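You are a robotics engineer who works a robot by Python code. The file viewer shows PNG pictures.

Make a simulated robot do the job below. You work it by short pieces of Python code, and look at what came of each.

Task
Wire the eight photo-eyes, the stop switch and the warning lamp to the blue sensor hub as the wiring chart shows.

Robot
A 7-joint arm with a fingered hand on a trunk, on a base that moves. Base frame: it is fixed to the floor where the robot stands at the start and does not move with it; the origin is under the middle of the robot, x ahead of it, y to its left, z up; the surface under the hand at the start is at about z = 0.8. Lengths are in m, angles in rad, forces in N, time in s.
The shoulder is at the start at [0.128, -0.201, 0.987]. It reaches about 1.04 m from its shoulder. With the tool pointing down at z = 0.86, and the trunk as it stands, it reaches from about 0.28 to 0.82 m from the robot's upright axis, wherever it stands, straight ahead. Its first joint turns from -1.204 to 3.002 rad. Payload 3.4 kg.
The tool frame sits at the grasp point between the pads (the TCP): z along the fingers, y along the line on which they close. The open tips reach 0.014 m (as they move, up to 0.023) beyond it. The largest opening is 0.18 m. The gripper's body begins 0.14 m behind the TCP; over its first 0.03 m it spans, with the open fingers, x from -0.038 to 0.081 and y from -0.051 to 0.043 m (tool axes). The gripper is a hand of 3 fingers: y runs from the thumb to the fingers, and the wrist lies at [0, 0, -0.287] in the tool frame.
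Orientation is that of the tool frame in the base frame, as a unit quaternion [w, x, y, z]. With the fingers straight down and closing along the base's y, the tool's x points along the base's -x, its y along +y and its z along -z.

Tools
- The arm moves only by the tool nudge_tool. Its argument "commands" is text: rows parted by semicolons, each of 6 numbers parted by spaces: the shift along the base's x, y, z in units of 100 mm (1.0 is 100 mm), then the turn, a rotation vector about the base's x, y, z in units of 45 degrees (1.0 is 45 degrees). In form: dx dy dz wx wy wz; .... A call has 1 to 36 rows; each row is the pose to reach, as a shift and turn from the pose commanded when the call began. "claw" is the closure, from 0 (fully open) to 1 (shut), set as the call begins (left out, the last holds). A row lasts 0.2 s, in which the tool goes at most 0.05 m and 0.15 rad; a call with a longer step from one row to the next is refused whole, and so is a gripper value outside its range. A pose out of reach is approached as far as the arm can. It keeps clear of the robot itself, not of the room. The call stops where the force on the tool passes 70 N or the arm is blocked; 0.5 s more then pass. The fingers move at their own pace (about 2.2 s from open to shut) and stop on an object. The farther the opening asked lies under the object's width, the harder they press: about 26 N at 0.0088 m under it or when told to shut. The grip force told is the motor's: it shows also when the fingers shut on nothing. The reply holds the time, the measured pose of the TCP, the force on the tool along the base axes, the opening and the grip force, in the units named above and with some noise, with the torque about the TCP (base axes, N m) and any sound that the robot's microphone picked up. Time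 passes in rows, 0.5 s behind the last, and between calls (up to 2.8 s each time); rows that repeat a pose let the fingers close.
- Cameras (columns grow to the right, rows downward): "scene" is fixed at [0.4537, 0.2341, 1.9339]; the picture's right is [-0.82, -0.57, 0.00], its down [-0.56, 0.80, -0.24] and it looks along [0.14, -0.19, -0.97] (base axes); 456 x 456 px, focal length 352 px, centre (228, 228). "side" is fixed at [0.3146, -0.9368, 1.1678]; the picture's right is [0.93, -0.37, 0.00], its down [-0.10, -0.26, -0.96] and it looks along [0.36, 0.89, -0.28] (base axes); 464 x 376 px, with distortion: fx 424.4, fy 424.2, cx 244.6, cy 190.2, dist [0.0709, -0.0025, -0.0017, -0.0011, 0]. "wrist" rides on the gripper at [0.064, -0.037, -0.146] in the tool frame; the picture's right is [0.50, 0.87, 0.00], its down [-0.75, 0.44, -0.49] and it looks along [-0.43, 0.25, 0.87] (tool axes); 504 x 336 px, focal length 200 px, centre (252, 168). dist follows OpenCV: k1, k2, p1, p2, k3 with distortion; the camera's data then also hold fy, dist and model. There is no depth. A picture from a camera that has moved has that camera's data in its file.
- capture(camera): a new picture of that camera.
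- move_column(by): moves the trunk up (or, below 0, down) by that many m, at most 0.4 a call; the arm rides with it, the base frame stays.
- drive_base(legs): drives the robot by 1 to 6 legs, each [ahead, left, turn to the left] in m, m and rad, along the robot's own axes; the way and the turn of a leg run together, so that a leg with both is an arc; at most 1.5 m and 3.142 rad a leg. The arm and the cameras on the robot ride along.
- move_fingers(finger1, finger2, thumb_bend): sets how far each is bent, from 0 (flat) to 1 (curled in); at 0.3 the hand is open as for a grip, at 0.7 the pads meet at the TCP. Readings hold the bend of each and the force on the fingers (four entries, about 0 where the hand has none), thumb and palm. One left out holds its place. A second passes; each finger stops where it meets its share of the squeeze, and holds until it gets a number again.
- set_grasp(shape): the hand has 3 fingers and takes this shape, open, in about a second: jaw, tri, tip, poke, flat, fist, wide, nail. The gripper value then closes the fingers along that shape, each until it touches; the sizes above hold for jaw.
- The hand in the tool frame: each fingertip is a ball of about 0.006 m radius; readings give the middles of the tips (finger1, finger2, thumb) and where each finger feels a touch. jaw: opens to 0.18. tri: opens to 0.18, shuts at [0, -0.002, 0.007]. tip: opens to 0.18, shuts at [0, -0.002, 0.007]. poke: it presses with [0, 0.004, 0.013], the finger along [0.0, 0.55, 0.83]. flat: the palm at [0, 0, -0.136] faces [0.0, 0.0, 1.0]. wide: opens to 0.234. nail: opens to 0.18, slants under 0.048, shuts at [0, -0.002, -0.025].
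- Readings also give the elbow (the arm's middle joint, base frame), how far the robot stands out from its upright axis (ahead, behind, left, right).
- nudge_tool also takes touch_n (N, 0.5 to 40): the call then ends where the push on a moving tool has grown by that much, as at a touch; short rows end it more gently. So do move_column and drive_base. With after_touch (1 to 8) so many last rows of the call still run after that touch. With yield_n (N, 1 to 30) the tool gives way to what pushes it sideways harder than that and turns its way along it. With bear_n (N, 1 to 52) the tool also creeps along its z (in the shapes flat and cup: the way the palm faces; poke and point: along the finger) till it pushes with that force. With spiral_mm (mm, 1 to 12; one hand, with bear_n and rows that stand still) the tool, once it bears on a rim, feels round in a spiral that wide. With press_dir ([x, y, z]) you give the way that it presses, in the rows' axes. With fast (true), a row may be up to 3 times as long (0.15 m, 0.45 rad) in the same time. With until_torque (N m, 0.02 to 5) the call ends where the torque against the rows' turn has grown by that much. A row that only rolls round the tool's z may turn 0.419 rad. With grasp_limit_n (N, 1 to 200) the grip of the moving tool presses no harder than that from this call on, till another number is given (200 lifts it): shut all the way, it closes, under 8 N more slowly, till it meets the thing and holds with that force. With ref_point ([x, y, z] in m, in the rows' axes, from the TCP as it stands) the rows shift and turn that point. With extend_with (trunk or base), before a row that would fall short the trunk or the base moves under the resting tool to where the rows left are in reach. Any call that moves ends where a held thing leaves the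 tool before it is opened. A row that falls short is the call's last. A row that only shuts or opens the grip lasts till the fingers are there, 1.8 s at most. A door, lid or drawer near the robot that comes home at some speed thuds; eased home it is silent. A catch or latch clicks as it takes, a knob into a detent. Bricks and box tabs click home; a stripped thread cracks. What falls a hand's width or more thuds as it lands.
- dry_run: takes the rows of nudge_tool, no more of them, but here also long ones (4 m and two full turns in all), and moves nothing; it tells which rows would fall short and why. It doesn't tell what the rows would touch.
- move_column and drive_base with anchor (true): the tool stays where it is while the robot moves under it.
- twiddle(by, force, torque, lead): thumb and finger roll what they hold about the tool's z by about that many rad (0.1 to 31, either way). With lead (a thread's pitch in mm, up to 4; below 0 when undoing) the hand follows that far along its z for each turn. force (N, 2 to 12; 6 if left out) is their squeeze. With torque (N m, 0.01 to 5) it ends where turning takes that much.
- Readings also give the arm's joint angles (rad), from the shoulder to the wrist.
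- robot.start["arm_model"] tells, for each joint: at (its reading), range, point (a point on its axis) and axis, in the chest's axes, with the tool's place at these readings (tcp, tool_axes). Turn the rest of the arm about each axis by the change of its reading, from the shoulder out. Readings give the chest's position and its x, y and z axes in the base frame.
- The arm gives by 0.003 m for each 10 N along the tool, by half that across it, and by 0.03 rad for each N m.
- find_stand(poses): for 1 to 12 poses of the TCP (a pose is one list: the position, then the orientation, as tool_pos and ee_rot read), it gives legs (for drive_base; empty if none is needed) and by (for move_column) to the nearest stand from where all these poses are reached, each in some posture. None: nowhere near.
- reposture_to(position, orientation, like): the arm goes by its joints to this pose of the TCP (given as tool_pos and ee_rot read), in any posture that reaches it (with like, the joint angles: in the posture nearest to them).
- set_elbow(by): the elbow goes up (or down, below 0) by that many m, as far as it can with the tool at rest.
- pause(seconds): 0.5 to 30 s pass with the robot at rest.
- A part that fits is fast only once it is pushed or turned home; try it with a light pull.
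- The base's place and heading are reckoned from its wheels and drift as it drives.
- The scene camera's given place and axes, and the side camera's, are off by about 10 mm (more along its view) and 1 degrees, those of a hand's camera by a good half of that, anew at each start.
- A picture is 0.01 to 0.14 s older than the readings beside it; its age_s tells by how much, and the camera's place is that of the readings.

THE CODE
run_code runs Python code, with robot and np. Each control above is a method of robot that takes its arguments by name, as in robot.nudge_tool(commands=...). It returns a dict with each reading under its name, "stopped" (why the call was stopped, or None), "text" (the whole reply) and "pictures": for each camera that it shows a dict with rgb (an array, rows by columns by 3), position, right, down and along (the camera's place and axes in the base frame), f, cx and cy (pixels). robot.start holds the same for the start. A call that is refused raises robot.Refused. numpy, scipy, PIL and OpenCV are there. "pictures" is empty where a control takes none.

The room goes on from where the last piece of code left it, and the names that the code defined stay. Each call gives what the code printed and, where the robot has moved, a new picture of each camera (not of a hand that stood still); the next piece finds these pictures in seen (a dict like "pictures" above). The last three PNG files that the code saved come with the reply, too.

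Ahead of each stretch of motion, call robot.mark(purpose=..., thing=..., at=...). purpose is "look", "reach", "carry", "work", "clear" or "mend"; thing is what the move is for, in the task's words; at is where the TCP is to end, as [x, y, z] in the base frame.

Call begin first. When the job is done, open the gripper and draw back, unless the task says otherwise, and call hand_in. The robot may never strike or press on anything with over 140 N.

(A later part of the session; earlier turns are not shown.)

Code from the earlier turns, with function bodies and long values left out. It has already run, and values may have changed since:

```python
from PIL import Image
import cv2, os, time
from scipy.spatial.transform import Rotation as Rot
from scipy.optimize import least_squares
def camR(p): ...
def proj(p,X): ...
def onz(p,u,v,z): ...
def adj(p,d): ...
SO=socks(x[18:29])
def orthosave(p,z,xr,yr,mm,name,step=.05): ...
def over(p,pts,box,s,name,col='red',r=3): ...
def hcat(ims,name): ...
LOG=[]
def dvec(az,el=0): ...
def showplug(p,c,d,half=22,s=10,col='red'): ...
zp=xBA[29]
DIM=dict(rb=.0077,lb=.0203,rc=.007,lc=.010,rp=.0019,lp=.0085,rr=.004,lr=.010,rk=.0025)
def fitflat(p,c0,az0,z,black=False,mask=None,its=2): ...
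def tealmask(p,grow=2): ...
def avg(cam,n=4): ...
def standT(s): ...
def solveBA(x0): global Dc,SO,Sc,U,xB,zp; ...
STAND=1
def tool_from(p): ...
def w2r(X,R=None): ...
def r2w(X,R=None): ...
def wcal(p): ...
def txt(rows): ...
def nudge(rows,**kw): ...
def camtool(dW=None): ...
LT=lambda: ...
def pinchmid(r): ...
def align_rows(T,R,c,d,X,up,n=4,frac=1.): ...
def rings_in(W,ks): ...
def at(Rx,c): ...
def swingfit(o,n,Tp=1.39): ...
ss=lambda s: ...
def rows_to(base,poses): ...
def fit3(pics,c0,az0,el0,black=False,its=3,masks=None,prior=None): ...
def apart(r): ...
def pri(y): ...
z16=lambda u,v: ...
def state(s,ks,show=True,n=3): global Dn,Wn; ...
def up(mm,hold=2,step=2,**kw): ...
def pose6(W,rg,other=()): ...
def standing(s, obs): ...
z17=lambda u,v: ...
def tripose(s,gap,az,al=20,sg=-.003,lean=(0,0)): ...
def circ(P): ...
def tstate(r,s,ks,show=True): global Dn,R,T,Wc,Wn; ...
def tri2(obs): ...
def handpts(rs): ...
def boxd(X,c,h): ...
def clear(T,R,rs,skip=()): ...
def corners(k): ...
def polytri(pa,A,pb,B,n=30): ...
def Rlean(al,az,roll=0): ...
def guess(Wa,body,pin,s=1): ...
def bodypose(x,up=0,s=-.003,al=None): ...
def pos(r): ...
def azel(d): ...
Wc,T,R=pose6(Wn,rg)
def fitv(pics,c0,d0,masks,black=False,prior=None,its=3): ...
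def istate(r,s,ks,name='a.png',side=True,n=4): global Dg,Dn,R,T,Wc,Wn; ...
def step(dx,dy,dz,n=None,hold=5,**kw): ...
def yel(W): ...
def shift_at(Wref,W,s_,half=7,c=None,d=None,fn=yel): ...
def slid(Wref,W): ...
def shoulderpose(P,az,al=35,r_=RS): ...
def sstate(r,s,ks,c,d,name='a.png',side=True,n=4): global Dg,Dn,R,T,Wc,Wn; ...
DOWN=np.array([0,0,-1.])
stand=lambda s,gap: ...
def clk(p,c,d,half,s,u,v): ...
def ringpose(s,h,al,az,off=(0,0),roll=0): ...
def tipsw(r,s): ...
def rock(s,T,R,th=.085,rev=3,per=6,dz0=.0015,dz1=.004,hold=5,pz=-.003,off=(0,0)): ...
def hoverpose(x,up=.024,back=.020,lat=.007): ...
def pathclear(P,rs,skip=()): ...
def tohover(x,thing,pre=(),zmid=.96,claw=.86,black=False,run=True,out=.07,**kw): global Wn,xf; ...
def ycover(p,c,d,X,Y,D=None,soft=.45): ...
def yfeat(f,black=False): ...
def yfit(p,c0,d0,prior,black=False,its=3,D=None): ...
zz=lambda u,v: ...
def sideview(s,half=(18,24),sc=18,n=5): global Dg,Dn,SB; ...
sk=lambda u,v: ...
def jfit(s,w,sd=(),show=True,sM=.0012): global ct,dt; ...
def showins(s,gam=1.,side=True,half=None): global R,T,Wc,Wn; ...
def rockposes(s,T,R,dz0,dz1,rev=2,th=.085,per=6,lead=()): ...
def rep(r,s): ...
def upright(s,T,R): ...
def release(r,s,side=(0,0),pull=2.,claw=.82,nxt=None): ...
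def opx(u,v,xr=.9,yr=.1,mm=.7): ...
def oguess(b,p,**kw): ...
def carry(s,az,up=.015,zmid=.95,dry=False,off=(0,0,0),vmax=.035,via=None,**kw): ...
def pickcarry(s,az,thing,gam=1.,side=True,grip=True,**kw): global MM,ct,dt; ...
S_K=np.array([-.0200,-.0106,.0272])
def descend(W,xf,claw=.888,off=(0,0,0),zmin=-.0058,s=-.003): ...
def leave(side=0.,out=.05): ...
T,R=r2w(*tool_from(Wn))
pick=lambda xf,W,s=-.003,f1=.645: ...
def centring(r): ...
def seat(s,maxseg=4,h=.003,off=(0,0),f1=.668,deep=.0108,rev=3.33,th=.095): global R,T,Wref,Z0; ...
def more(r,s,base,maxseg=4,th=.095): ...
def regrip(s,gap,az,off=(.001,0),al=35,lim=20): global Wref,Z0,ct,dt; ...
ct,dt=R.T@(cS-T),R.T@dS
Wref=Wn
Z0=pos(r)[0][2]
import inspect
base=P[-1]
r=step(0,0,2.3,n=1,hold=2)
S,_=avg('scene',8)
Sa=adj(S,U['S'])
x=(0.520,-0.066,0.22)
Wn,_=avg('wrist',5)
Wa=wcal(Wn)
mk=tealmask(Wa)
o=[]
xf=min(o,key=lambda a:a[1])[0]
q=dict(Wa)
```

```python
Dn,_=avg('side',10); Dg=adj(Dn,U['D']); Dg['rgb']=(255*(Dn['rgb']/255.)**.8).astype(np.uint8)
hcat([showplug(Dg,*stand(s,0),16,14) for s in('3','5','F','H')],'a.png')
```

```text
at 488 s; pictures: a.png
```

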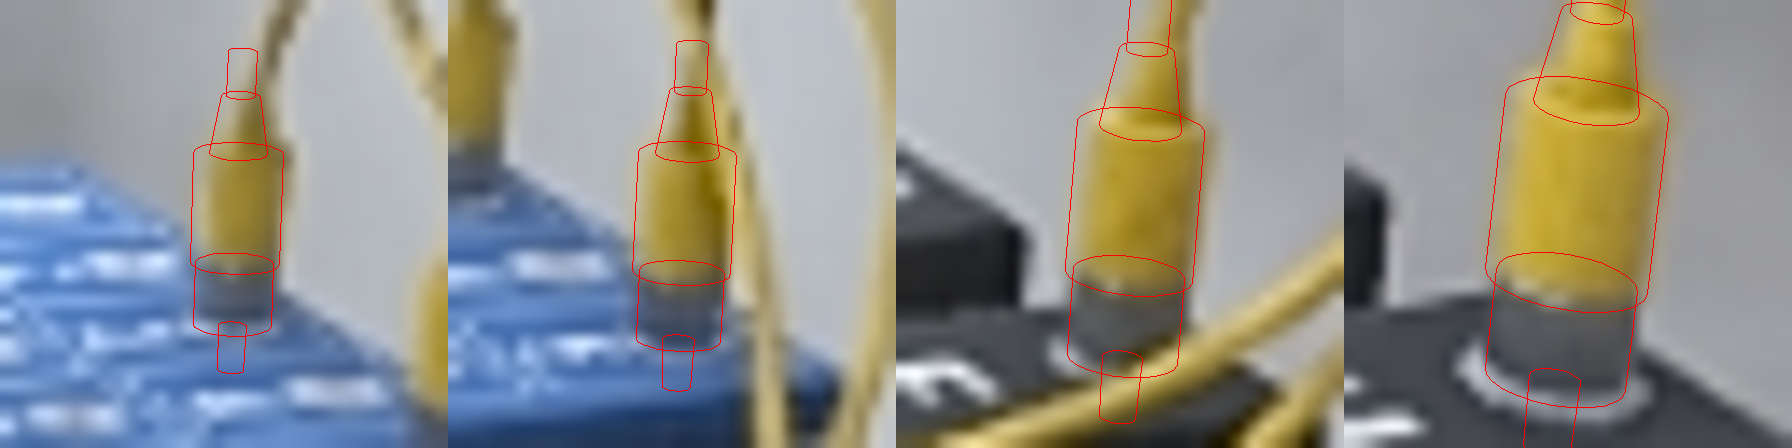

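```python
for r_ in LOG[-5:]: print(r_['t'],list(r_['pictures']),np.round(pos(r_)[0],4),r_.get('mean force'),r_['finger forces'],r_.get('heard'),r_['stopped'])
ims=[]
for r_ in LOG[-4:-1]:
    W=r_['pictures']['wrist']; rg=rings_in(W,['4','9','2','1','10','6']); q,Tt,Rr=pose6(W,rg)
    ims.append(showplug(q,*stand('3',0),30,10))
hcat(ims,'a.png')
```

```text
478.8 [] [ 0.835  -0.0317  0.8939] [-1.42, -1.7, 6.88] [8.1, 7.2, 0.0, 0.1, 10.3, 0.0] None None
481.5 [] [ 0.8348 -0.0334  0.8931] [-2.11, -0.02, 7.02] [6.6, 7.0, 0.0, 0.1, 9.6, 0.1] snap None
482.4 [] [ 0.8339 -0.0344  0.8948] [-0.93, 1.32, 0.05] [5.4, 7.3, 0.0, 0.1, 8.2, 0.1] None None
484.1 [] [ 0.8359 -0.0394  0.9   ] [0.36, -2.04, -1.81] [9.5, 6.5, 0.1, 0.1, 0.0, 0.0] None stopped in row 3: the held thing left the tool; the commanded pose is now the measured one
488.4 [] [ 0.5428 -0.065   0.8421] None [0.1, 0.0, 0.1, 0.0, 0.0, 0.0] None None
Traceback (most recent call last):
  File "code211", line 4, in <module>
    W=r_['pictures']['wrist']; rg=rings_in(W,['4','9','2','1','10','6']); q,Tt,Rr=pose6(W,rg)
      ~~~~~~~~~~~~~~^^^^^^^^^
KeyError: 'wrist'
at 488 s; pictures: none, as the robot has not moved
```

```python
print(S_K,DIM,LT())
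def flatclk(Wa,x0,cl):
    def fun(y): return np.concatenate([proj(Wa,np.r_[y[:2],zp]+dvec(y[2])*s_)[0]-uv for s_,uv in cl])
    f=least_squares(fun,x0,x_scale=[.001,.001,.05]); print(f.x,np.round(f.fun,2)); return f.x
cp=lambda u,v:np.array([210+(u-720)/12,118+v/12])
x2=flatclk(Wa,xf,[(S_K[0],cp(943,508)),(S_K[2],cp(1300,160))])
showplug(q,np.r_[x2[:2],zp],dvec(x2[2]),30,12).save('a.png')
```

```text
[-0.02   -0.0106  0.0272] {'rb': 0.0078, 'lb': 0.02, 'rc': 0.0068, 'lc': 0.0115, 'rp': 0.0025, 'lp': 0.0082, 'rr': 0.0042, 'lr': 0.0104, 'rk': 0.0025} 0.029699999999999997
[ 0.5182 -0.0671  0.2311] [ 1.01 -0.71 -1.36  0.79]
at 488 s; pictures: a.png
```

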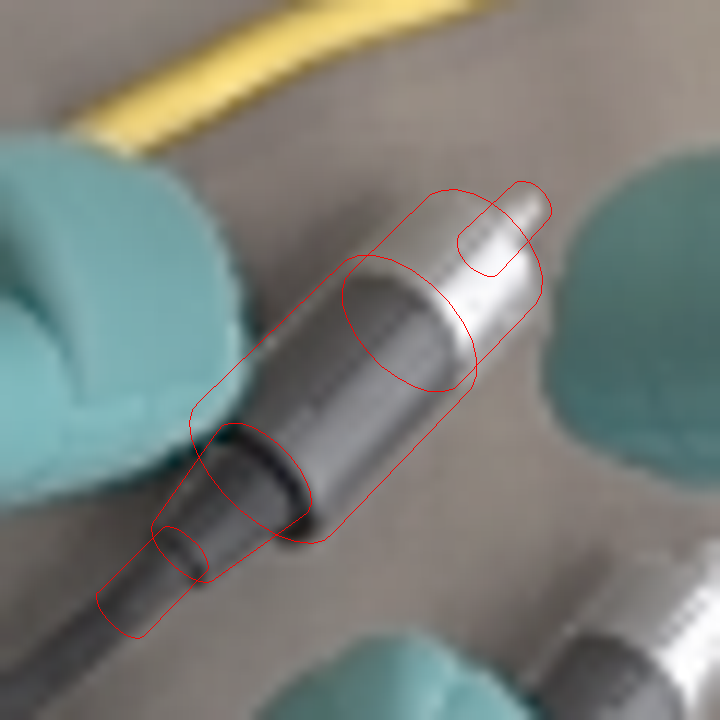

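```python
xf=np.array([.5186,-.0671,.22])
over(Dg,[SO[k] for k in('LAMP','E','G','4','9','10')],(290,150,450,290),7,None,'lime',3).save('a.png')
S,_=avg('scene',4); Sa=adj(S,U['S']); over(Sa,[SO[k] for k in('LAMP','E','G','4','9','10')],(190,70,290,170),9,None,'lime',3).save('b.png')
```

```text
at 488 s; pictures: a.png, b.png
```

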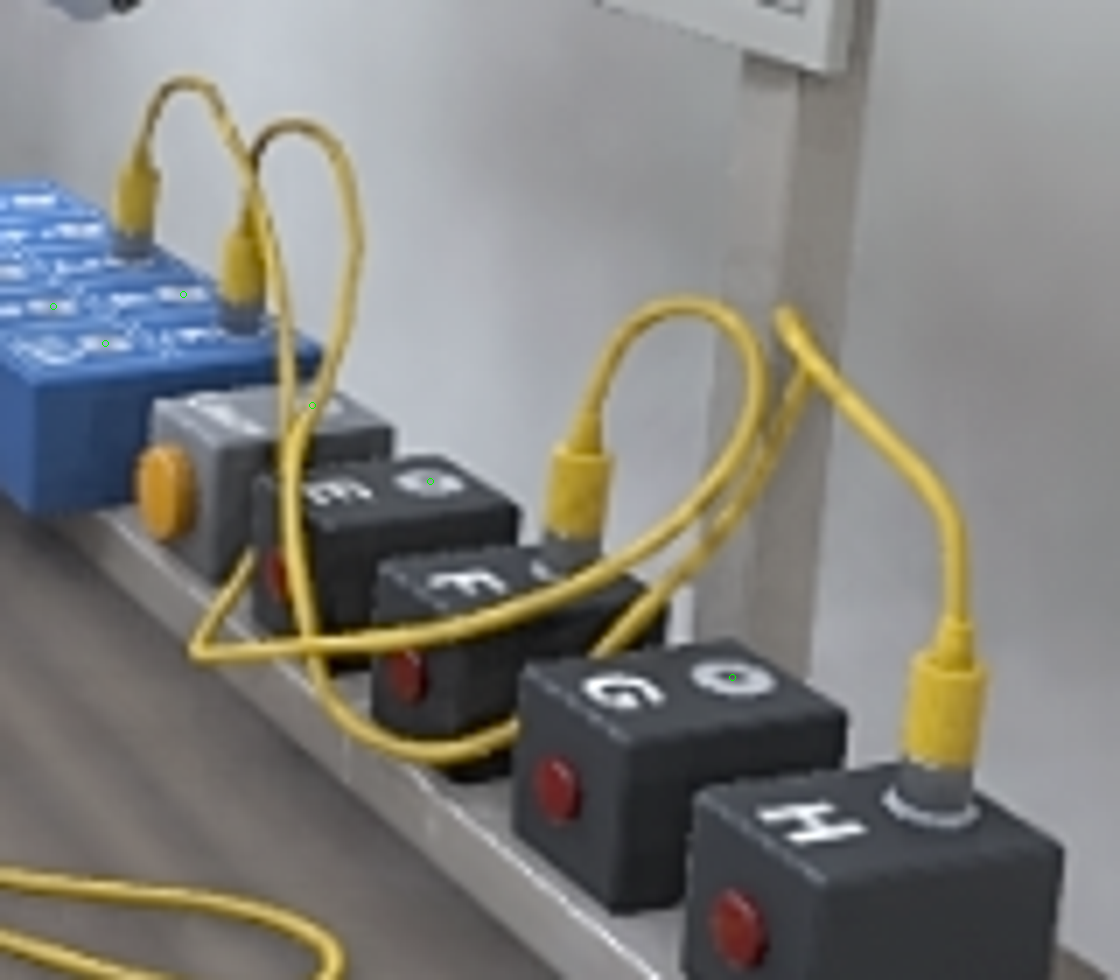

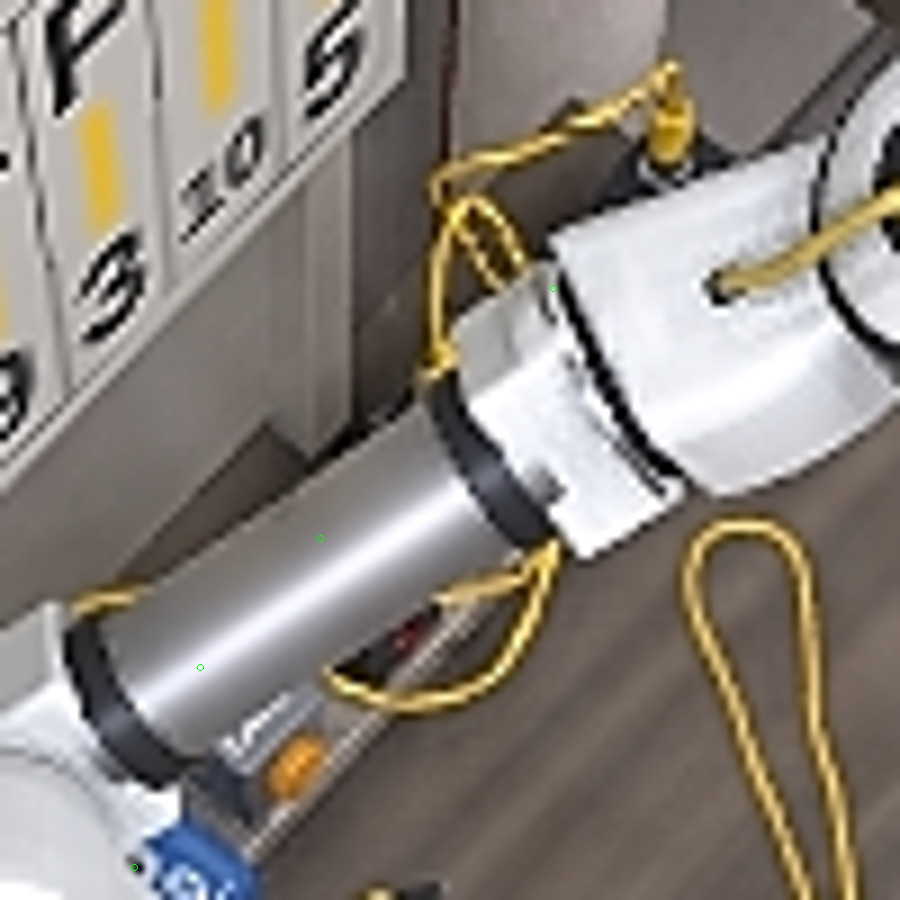

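```python
r=pickcarry('LAMP',-.1,'black lead to the warning lamp',gam=.6,zmid=.95)
```

```text
end - plan mm [-0.6 -0.1  0.5] rows 11  [-0.3, -0.2, 0.6] [0.0, 0.0, 0.1, 0.0, 0.8, 0.0]
tips apart 22.7 touches apart 14.5 psi [ 24. -12.]
[0.0, 7.4, 0.1, 0.1, 7.3, 0.1] [[-0.0037, 0.0081, 0.0038], [0.0002, -0.0142, 0.006]] [-0.1, -0.7, 0.7]
clear ('bench', (23, 22))
18 every row is in reach
rows 18 miss mm [-2.  -0.5  0.9] deg [0.  0.2 0. ]
t=497.0; stopped=None; force=[0.2, -0.3, -0.2]; finger forces=[0.1, 7.5, 0.1, 0.0, 7.3, 0.0]; fingertips=[[0.0173, 0.0102, 0.0064], [-0.0037, 0.0081, 0.0038], [0.0002, -0.0142, 0.006]]
tips apart 22.7 touches apart 13.0 psi [ 24. -11.]
M [-0.0027 -0.0029  0.0047]
pose6 mm [-1.3  1.   0.3] deg [ 0.09  0.01 -0.13] rms 0.18
rings ['LAMP', 'E', '4']
at 498 s; pictures: scene, wrist, side, a.png
```

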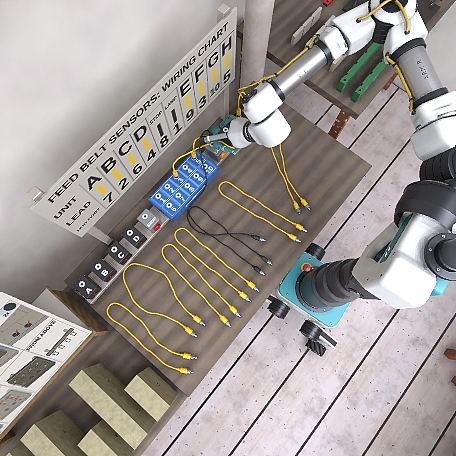

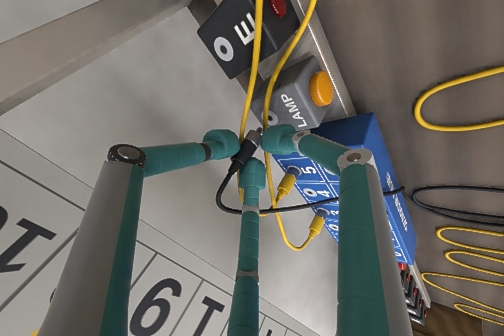

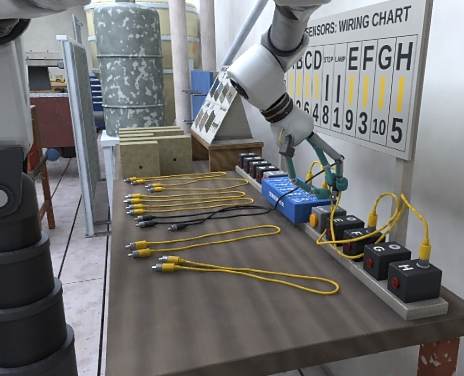

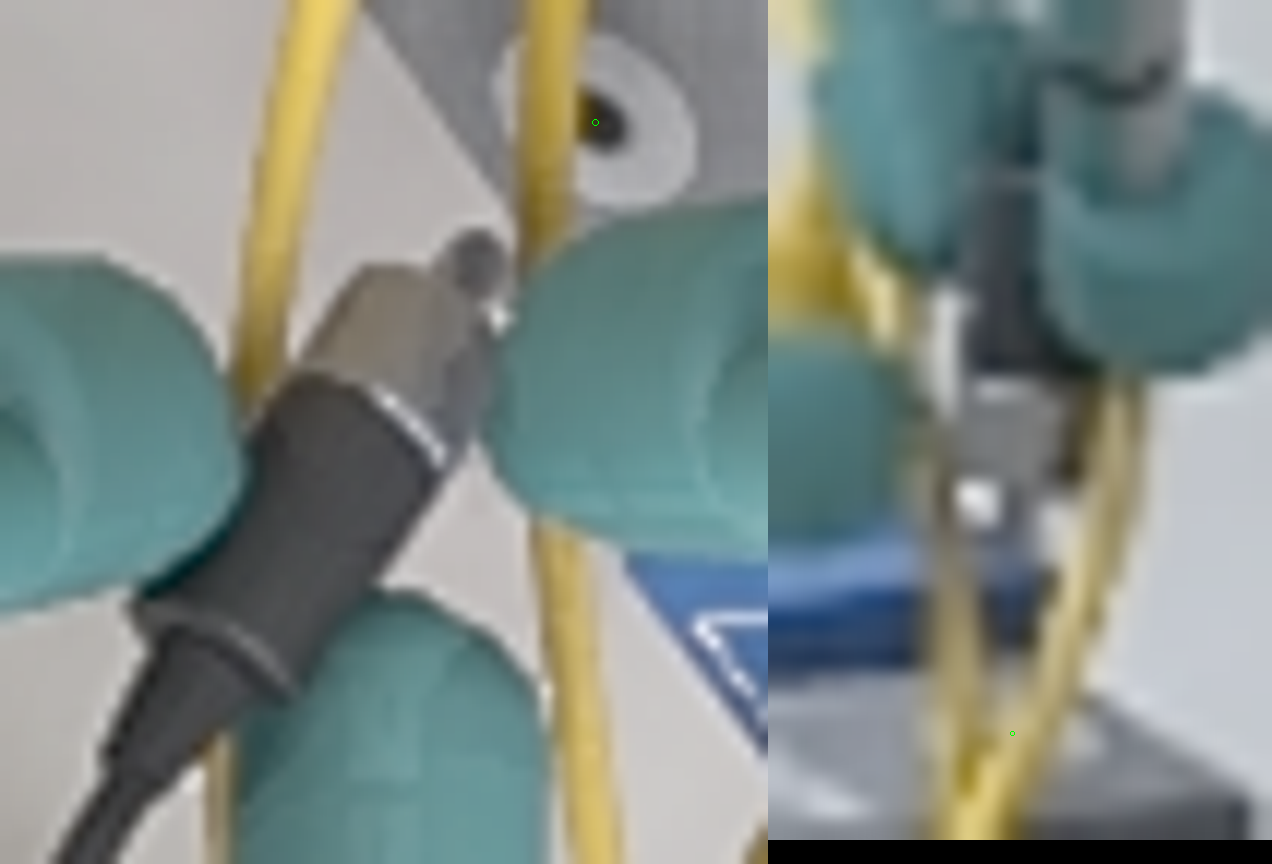

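```python
q=dict(Wc); q['rgb']=(255*(Wc['rgb']/255.)**.7).astype(np.uint8)
over(q,[SO['LAMP'],SO['E']],(200,0,360,270),4,None,'lime').save('a.png')
over(Dg,[SO['LAMP']],(300,150,380,260),9,None,'lime',3).save('b.png')
hcat([showplug(q,*stand('3',0),24,14),showplug(q,*stand('5',0),24,14)],'c.png')
print(Wc['position'])
```

```text
[ 0.6686 -0.254   1.0014]
at 498 s; pictures: a.png, b.png, c.png
```

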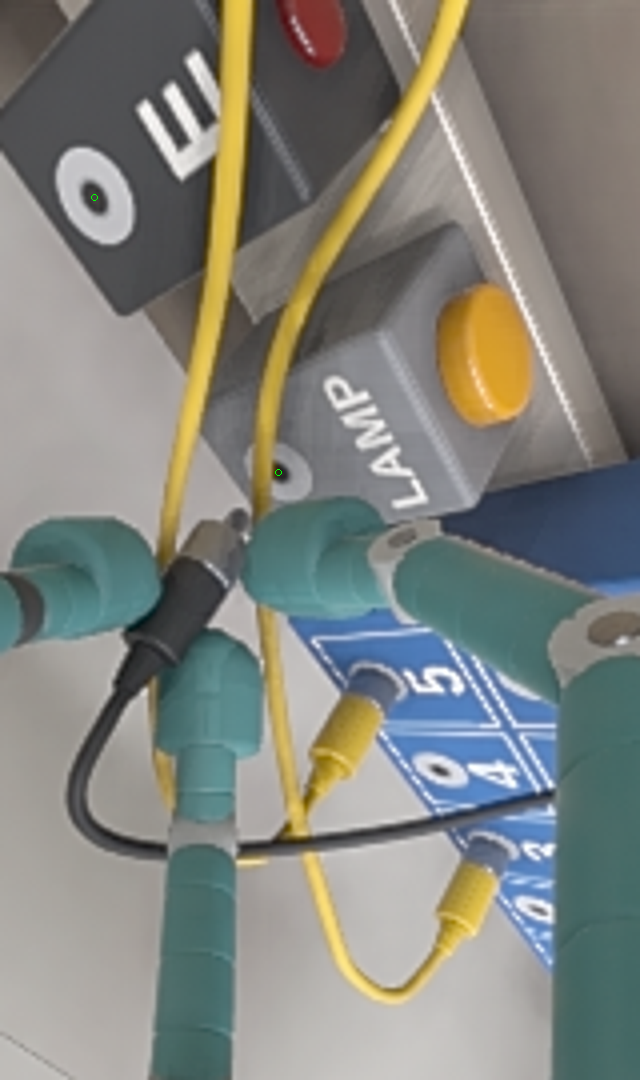

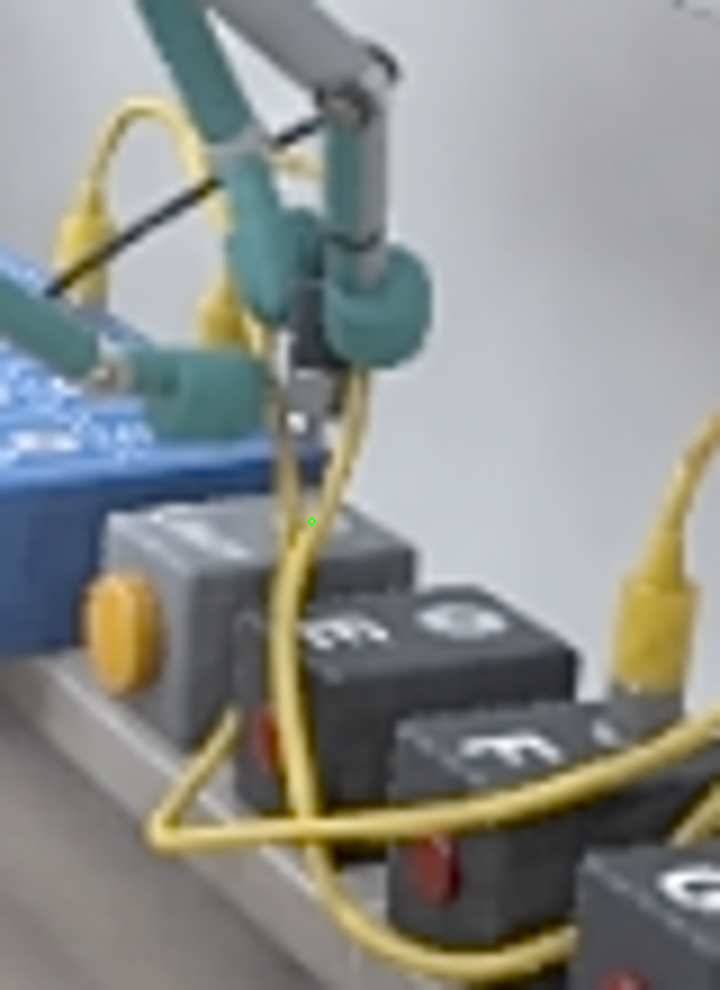

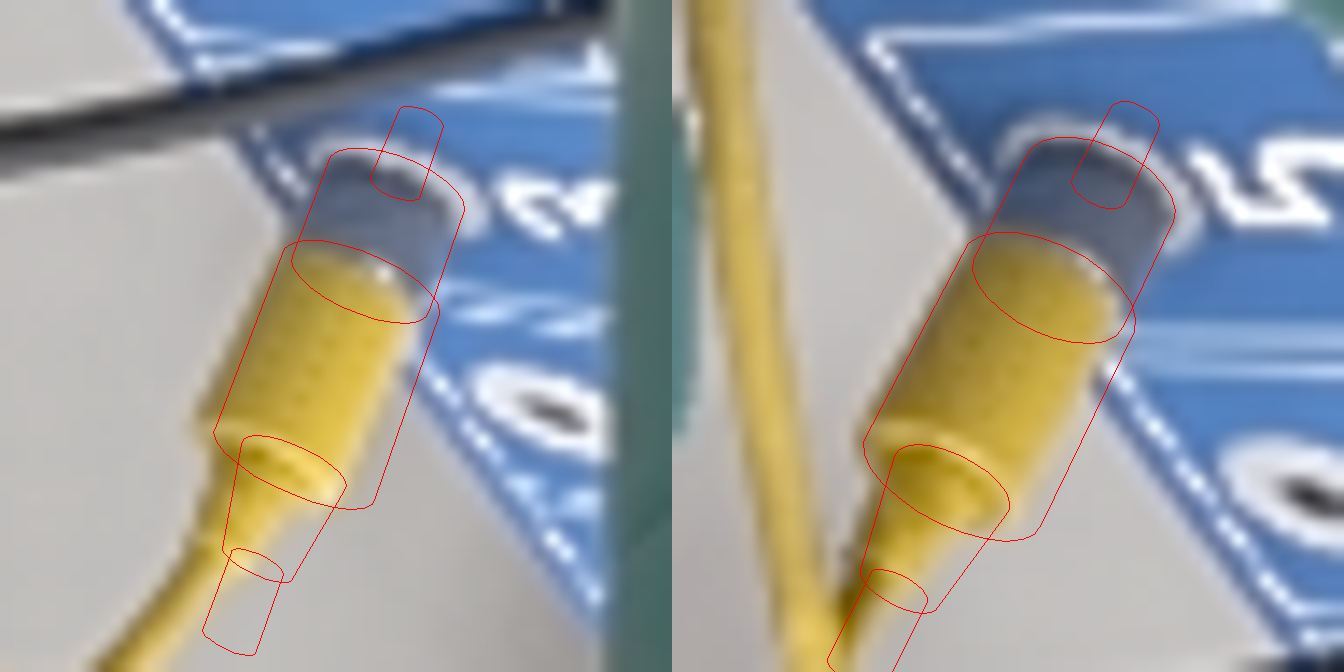

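```python
def ray(p,uv):
    X=onz(p,np.array(uv,float),p['position'][2]-.1) if False else None
wa=lambda u,v:np.array([200+u/4,v/4]); sb=lambda u,v:np.array([300+u/9,150+v/9])
L7w=[(335,950),(300,830),(280,700),(266,600),(262,500),(268,400),(300,300),(345,220)]
L7s=[(190,150),(215,215),(250,315),(275,370),(285,450),(293,510),(297,560)]
L8w=[(160,770),(168,560),(178,490),(205,370),(224,260),(234,130),(238,10)]
L8s=[(362,370),(350,430),(328,500),(305,555),(286,610),(287,700),(305,810),(320,880)]
def cab3(w,sd):
    P=np.array([sb(*a) for a in sd]); P=np.concatenate([np.linspace(a,b,20) for a,b in zip(P[:-1],P[1:])]); o=[]
    for a in w:
        uv=wa(*a); dirn=Wc['along']+Wc['right']*(uv[0]-Wc['cx'])/Wc['f']+Wc['down']*(uv[1]-Wc['cy'])/Wc['f']
        X=Wc['position']+np.outer(np.linspace(.1,.35,500),dirn); e=np.linalg.norm(proj(Dg,X)[:,None]-P[None],axis=2).min(1); i=e.argmin(); o.append(X[i]); print(a,np.round((X[i]-SO['LAMP'])*1e3),'%.1f'%e[i])
    return np.array(o)
C7=cab3(L7w,L7s); print(); C8=cab3(L8w,L8s)
```

```text
(335, 950) [ 39. 123.  65.] 2.3
(300, 830) [ 9. 64. 60.] 0.1
(280, 700) [ 2. 34. 43.] 0.1
(266, 600) [-2. 15. 29.] 0.1
(262, 500) [-11.  -4.  19.] 0.1
(268, 400) [-17. -19.   6.] 0.0
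(300, 300) [-33. -31.  -0.] 4.5
(345, 220) [-49. -38.  -1.] 10.3

(160, 770) [54. 46. 55.] 16.6
(168, 560) [ 6. -7. 37.] 0.1
(178, 490) [ -3. -18.  29.] 0.1
(205, 370) [-19. -34.  17.] 0.1
(224, 260) [-32. -47.  10.] 0.1
(234, 130) [-45. -61.   6.] 0.1
(238, 10) [-52. -72.  -1.] 0.1
at 498 s; pictures: none, as the robot has not moved
```

```python
def ray(p,u,v):
    x=(u-p['cx'])/p['f']; y=(v-p['cy'])/p.get('fy',p['f'])
    if 'dist' in p:
        x,y=cv2.undistortPoints(np.array([[[x,y]]],float),np.eye(3),np.array(p['dist'],float))[0,0]
    d=np.array([x,y,1.])@camR(p); return d/np.linalg.norm(d)
Wc['rgb']=(255*(Wn['rgb']/255.)**.6).astype(np.uint8)
jfit('LAMP',[(132,772),(213,652),(477,262),(368,425)],[(.010,(1022,378)),(.0215,(1010,474)),(.0272,(998,512))],show=True); centring(r)
```

```text
res [ 0.9 -1.4 -0.8  1.2  1.  -0.7 -1.3  1.8  0.2 -0.9  0.   0.9  0.6  2.8 -1.9  0.2  0.4] sd tilt 1.4
ct [ 0.0007 -0.004   0.005 ] dt [0.7097 0.1642 0.6851] alpha 47 pinch at s -2.4 tip [-4.8 -3.4 19.7] top leans [6.7 3.5]
axis beyond the tips line mm -1.5 finger1 gap mm 3.4
at 498 s; pictures: a.png
```

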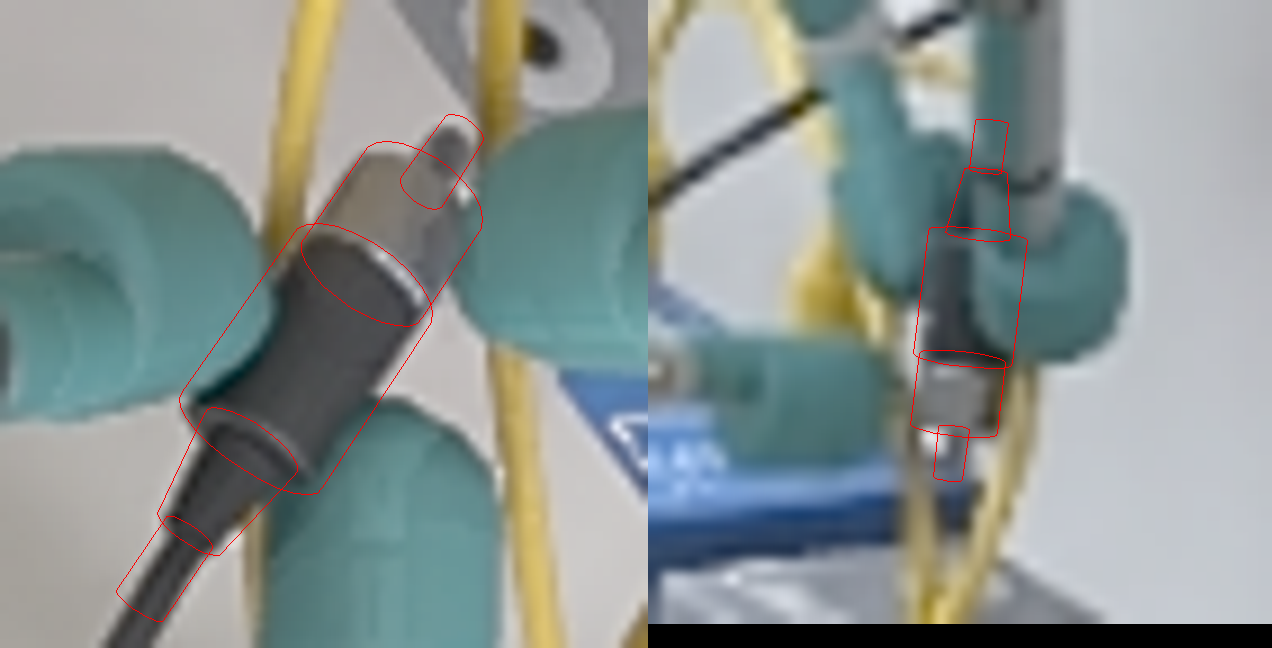

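```python
def drk(W):
    return cv2.GaussianBlur(np.clip(70-W['rgb'].astype(np.float32).max(2),0,40),(0,0),.6)
FN=drk
def slid(Wref,W):
    p=camtool(); sh=shift_at(Wref,W,-.012,fn=FN); X=ct+dt*-.012; vw=X-p['position']; n=np.cross(vw,dt); n/=np.linalg.norm(n)
    J=np.c_[proj(p,X+dt*.001)[0]-proj(p,X)[0],proj(p,X+n*.001)[0]-proj(p,X)[0]]; return np.linalg.solve(J,sh)
def name(s): return ('hub port '+s) if s.isdigit() else {'LAMP':'the warning lamp','STOP':'the stop switch'}.get(s,'photo-eye '+s)
def enter(s,h=.003,off=(0,0),deep=.0052,lim=18):
    global Wref,Z0,base
    Wref=Wn; Z0=r2w(*tool_from(Wn))[0][2]
    rows=align_rows(T,R,ct,dt,SO[s]+np.r_[off,0],h,n=max(3,int(np.ceil(np.arccos(-(R@dt)[2])/.06))))
    Rz=standT(U['st'][STAND])[0]; T1=T+Rz@rows[-1,:3]; R1=Rot.from_rotvec(Rz@rows[-1,3:]).as_matrix()@R
    P=[(T1-[0,0,z],R1) for z in(.001,h,h+.002,h+.0037,h+deep,h+deep,h+deep)]; rows=np.r_[rows,rows_to((T,R),P)]
    Q=rockposes(s,*P[-1],0,.006,rev=1,th=.095); d=robot.dry_run(commands=txt(np.r_[rows,rows_to((T,R),Q)]))
    if 'every row' not in d['text']: print(d['text'][:500]); return None
    robot.mark(purpose='work',thing='plug into '+name(s),at=list(map(float,w2r(T1-[0,0,h+.008]))))
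    r=nudge(rows,touch_n=7.5,grasp_limit_n=lim); base=P[-1]; Z0=Z0+(T1[2]-h-T[2]); rep(r,s); apart(r); return r
r=enter('LAMP')
```

```text
t 500.5  z -1.9 F [-0.85, -0.14, 5.48] ff [0.0, 7.7, 7.6] slid [-1.4 -1.1] HEARD None
tips apart 21.7 touches apart 14.3 psi [ 35. -15.]
at 501 s; pictures: scene, wrist, side
```

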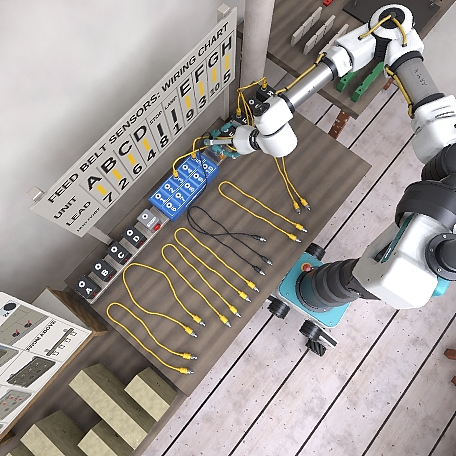

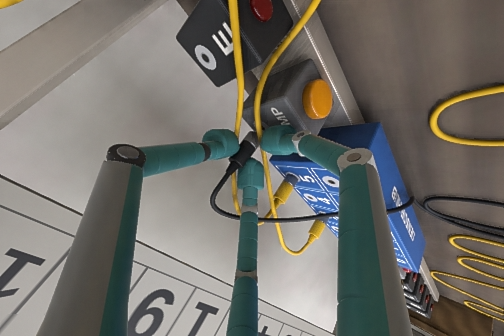

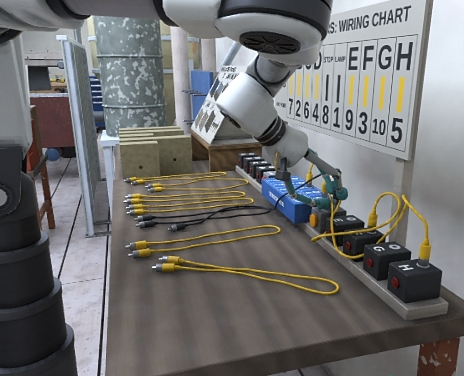

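```python
print(r['fingertips'],r['touch'],r['ft_torque'])
showins('LAMP',.6)
```

```text
[[0.0173, 0.0102, 0.0064], [-0.0043, 0.0069, 0.0033], [0.0002, -0.0142, 0.006]] [None, [-0.0049, 0.0033, 0.0039], [-0.0007, -0.0103, 0.0057]] [0.03, -0.04, 0.02]
pose6 mm [-1.  -0.2  0.3] deg [-0.04 -0.07 -0.15] rms 0.28
rings ['E', '10', '4']
at 502 s; pictures: a.png
```

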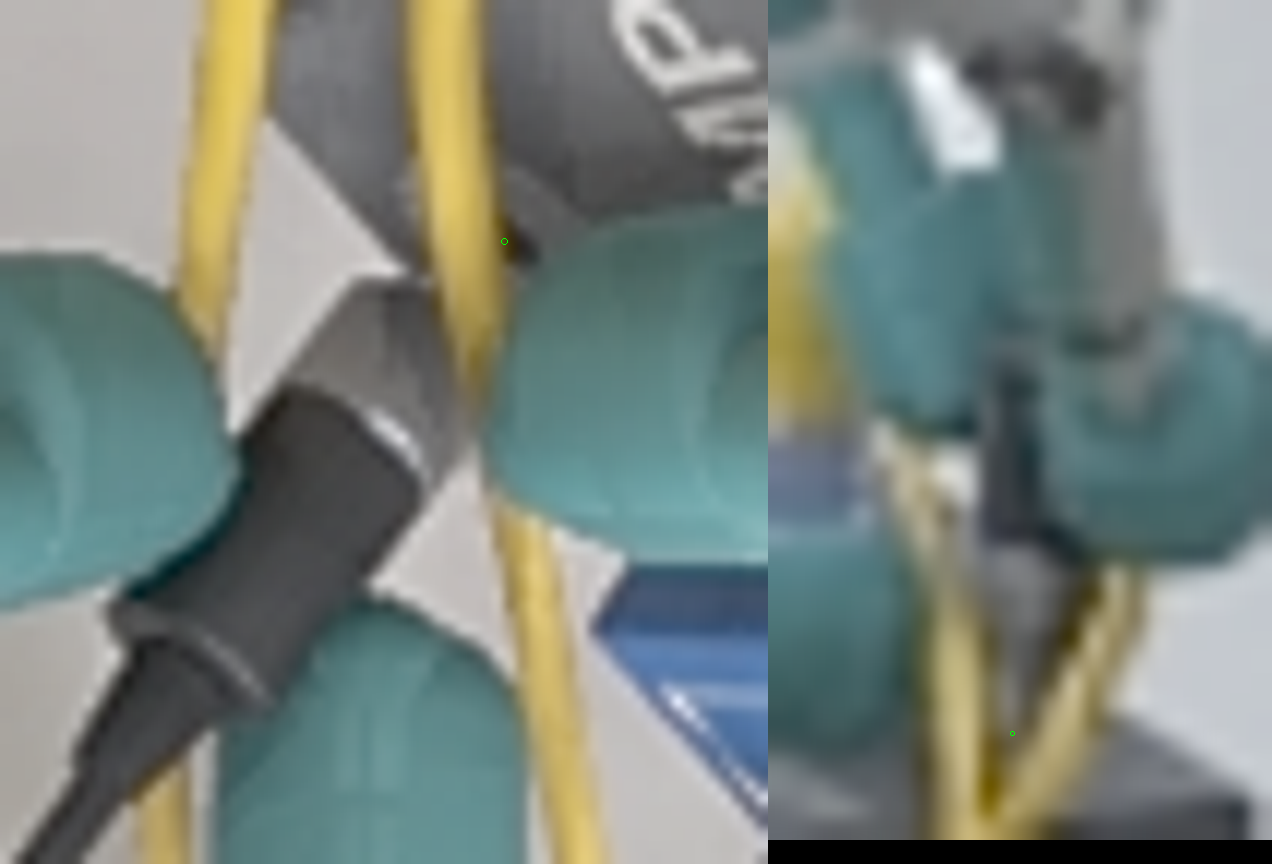

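```python
Wc['rgb']=(255*(Wn['rgb']/255.)**.6).astype(np.uint8)
MM=pinchmid(r); c0,d0=ct.copy(),dt.copy()
jfit('LAMP',[(108,776),(190,660),None,(350,440)],[(.010,(1033,548)),(.0272,(1022,700))],show=True); centring(r); print(c0,d0)
```

```text
res [ 0.3 -0.8 -0.5  1.1  0.2  0.1  0.7 -0.2 -0.   1.1 -0.8  0.   0.2] sd tilt 2.7
ct [-0.0007 -0.0046  0.0056] dt [0.7546 0.1827 0.6302] alpha 51 pinch at s -1.9 tip [ 0.5 -0.4  0.1] top leans [3.6 0.2]
axis beyond the tips line mm -0.1 finger1 gap mm 3.7
[ 0.0007 -0.004   0.005 ] [0.7097 0.1642 0.6851]
at 502 s; pictures: a.png
```

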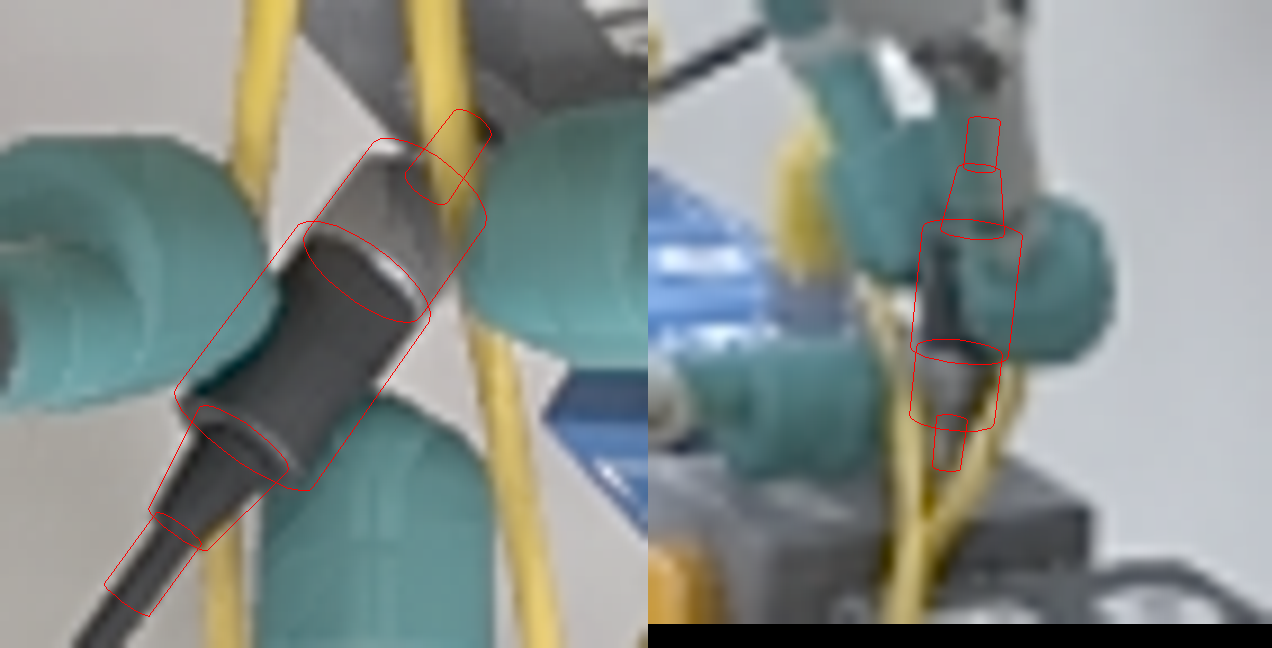

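```python
Tb,Rb=base; dw=R@dt; Q=Rot.from_rotvec(np.cross(dw,DOWN)).as_matrix(); piv=SO['LAMP']+[0,0,-.004]
Tn,Rn=piv+Q@(Tb-piv)+[-.0017,.0002,0],Q@Rb
P=[(Tb+[-.0005,0,.0028],Rb),(Tn+[0,0,.0048],Rn),(Tn+[0,0,.0048],Rn),(Tn+[0,0,.003],Rn),(Tn+[0,0,.0015],Rn)]+[(Tn+[0,0,.0005],Rn)]*3
Wref=Wn
r=nudge(rows_to(base,P),touch_n=7.5); base=P[-1]; rep(r,'LAMP'); apart(r); showins('LAMP',.6)
```

```text
t 503.4  z 0.2 F [-0.63, -0.72, 5.16] ff [0.0, 7.9, 7.5] slid [ 0.1 -0.5] HEARD None
tips apart 21.6 touches apart 14.9 psi [22. -1.]
pose6 mm [-2.5 -0.3  0.9] deg [ 0.02 -0.09 -0.2 ] rms 0.34
rings ['E', '10', '4']
at 504 s; pictures: scene, wrist, side, a.png
```

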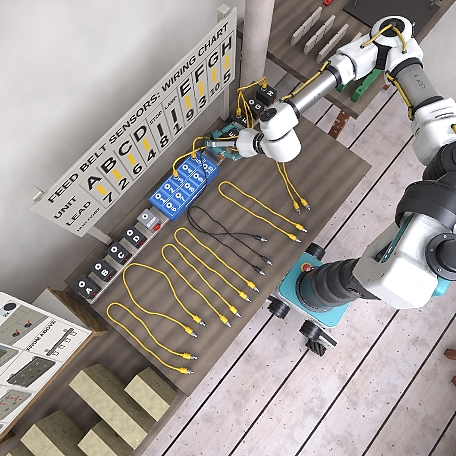

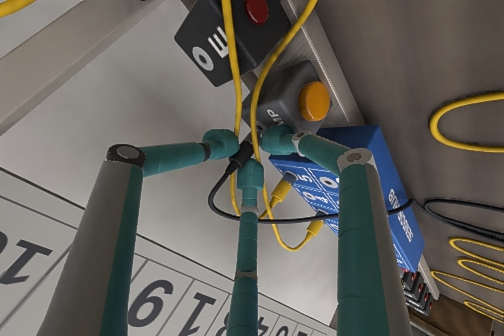

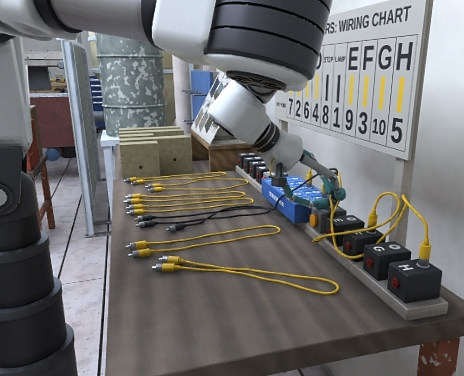

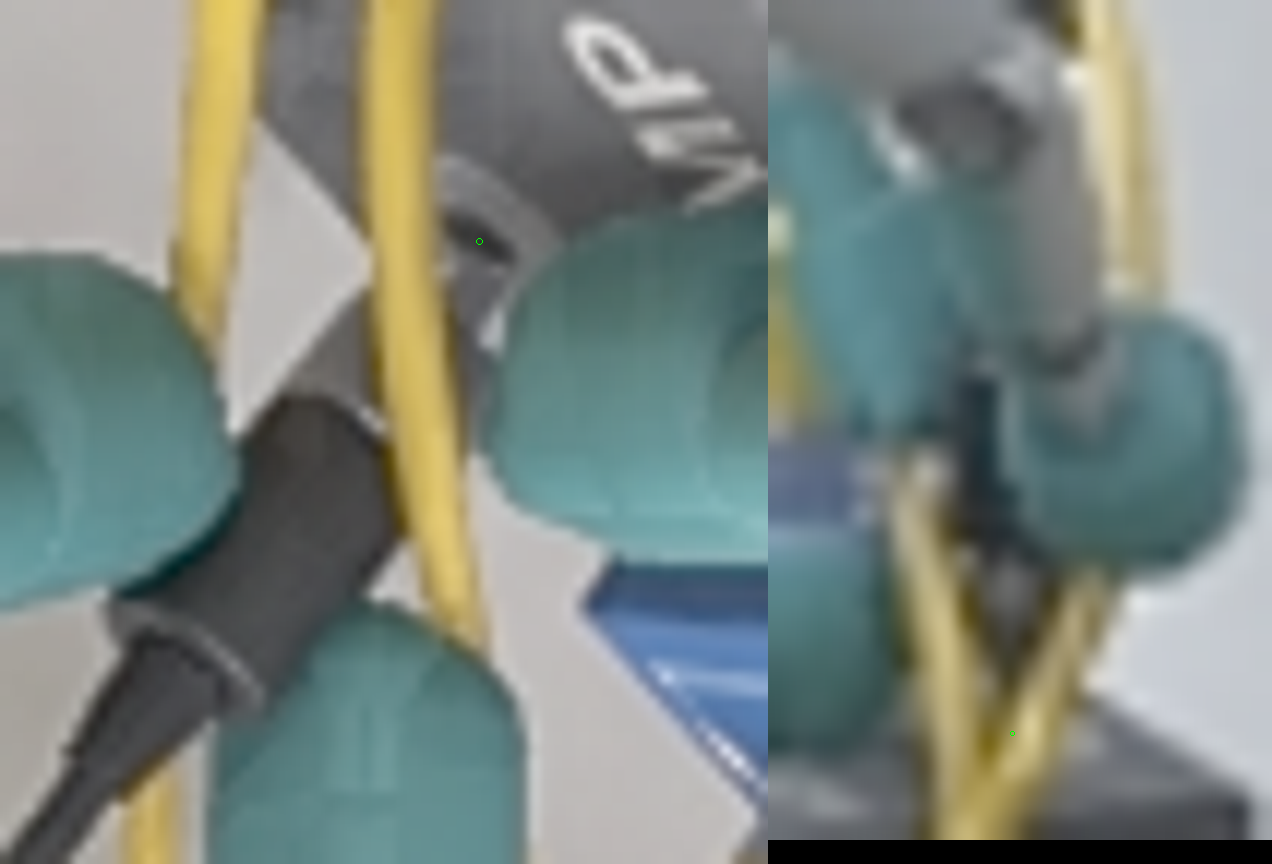

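```python
print(r['text']); Wc['rgb']=(255*(Wn['rgb']/255.)**.6).astype(np.uint8)
MM=pinchmid(r)
jfit('LAMP',[(100,776),(186,655),(468,275),(348,442)],[(.010,(1015,548))],show=True); centring(r)
print(clear(T,R,r['bend'] if False else [.016,.012,.012],skip=[])); tipsw(r,'LAMP')
for r_ in LOG[-3:]: print(np.round(pos(r_)[0]-SO['LAMP'],4))
print(np.round(base[0]-SO['LAMP'],4))
```

```text
t: 503.4
tool_pos: [0.7982, -0.1928, 0.9004]
ee_rot: [0.426, -0.159, 0.89, -0.026]
force: [-0.1, -0.9, 5.0]
mean force: [-0.63, -0.72, 5.16]
ft_torque: [-0.05, -0.05, 0.0]
finger_gap: 0.0147
grip_force: 7.0
shape: fingers
bend: [0.64, 0.7, 0.66]
finger forces: [0.0, 7.9, 0.0, 0.1, 7.5, 0.1]
fingertips: [[0.0173, 0.0102, 0.0064], [-0.0047, 0.0067, 0.0039], [0.0002, -0.0142, 0.006]]
touch: [-, [-0.0053, 0.0029, 0.0034], [-0.0009, -0.0109, 0.0067]]
joint angles: [1.408, 0.838, -1.682, 2.091, -2.7, 1.161, 2.759]
elbow: [0.4895, -0.5468, 1.1965]
joints allow a turn about the tool's z of: [1.047, -6.283]
trunk travel left (down, up): [-0.361, 0.182]
robot x, y, heading: [0.1808, -0.0799, -0.003]
stands out: [0.634, 0.286, 0.268, 0.542]
chest position: [0.1945, -0.0873, 1.2543]
chest axes: [[0.9995, 0.0014, -0.0328], [-0.0012, 1.0, 0.0041], [0.0328, -0.0041, 0.9995]]
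res [ 1.1 -1.8 -0.8  1.8  0.6 -0.4 -0.8  0.4  0.2  0.  -0.5 -0.1 -0.1] sd tilt 1.5
ct [-0.0012 -0.0048  0.0062] dt [0.7241 0.1945 0.6617] alpha 49 pinch at s -2.0 tip [ 0.3  1.1 -0.2] top leans [-2.  -1.4]
axis beyond the tips line mm 0.3 finger1 gap mm 4.7
[('LAMP', (9, 0)), ('hub', (39, 0)), ('E', (42, 45)), ('plug5', (49, 24))]
 tips [array([-15.3,   8.9,  12.7]), array([-3.5, 12.1, 31.5]), array([ 0.8, -9. , 30.2])]
 touch [None, array([-2.5,  8.6, 32.9]), array([ 1.1, -5.5, 30. ])]
[-0.0053  0.0015  0.0528]
[-0.0037  0.002   0.0308]
[-0.0059  0.0036  0.0329]
[-0.008   0.0036  0.028 ]
at 504 s; pictures: a.png
```

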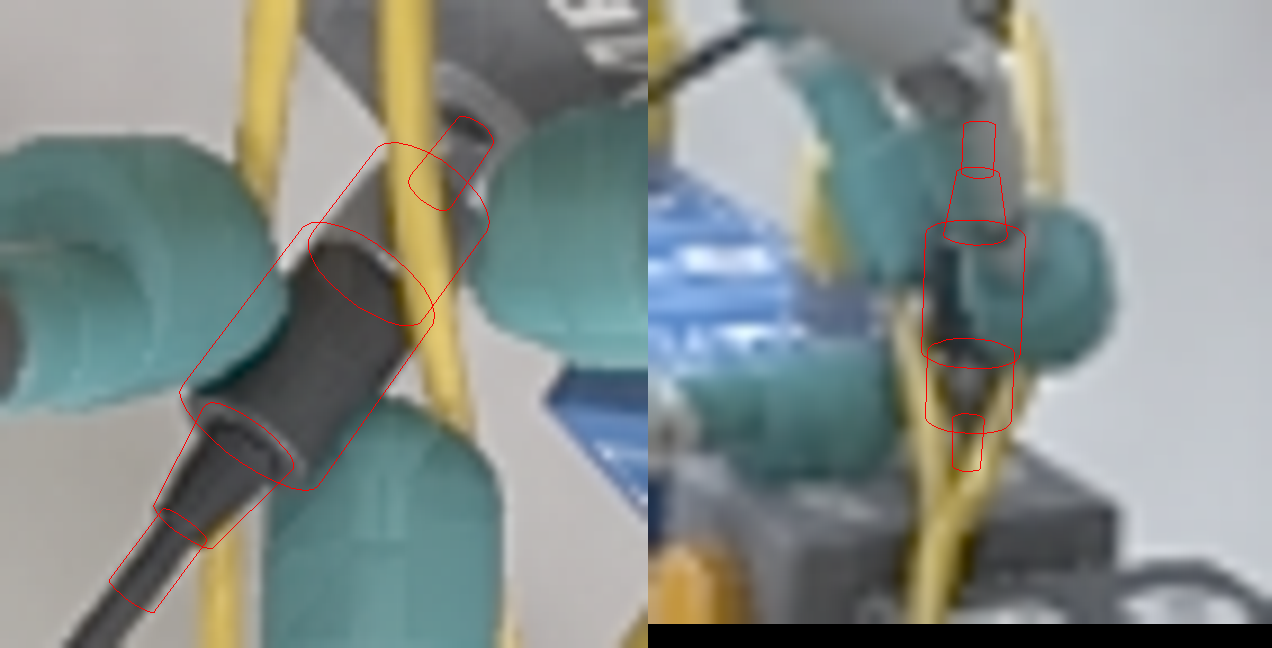

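```python
Tb,Rb=base; sh=np.array([-.0014,-.0013,0])
P=[(Tb+sh*.3+[0,0,.003],Rb),(Tb+sh+[0,0,.005],Rb),(Tb+sh+[0,0,.005],Rb),(Tb+sh+[0,0,.0033],Rb),(Tb+sh+[-.0002,0,.0016],Rb)]+[(Tb+sh+[-.0004,0,.0003],Rb)]*3
Wref=Wn
r=nudge(rows_to(base,P),touch_n=7.5); base=P[-1]; rep(r,'LAMP'); apart(r); showins('LAMP',.6)
```

```text
t 505.5  z -3.0 F [-0.11, -0.94, 3.07] ff [0.0, 7.1, 8.0] slid [0.1 0.5] HEARD None
tips apart 21.6 touches apart 14.8 psi [29.  3.]
pose6 mm [-1.7  0.6 -0.4] deg [ 0.01 -0.07 -0.22] rms 0.31
rings ['E', '10', '4']
at 506 s; pictures: scene, wrist, side, a.png
```

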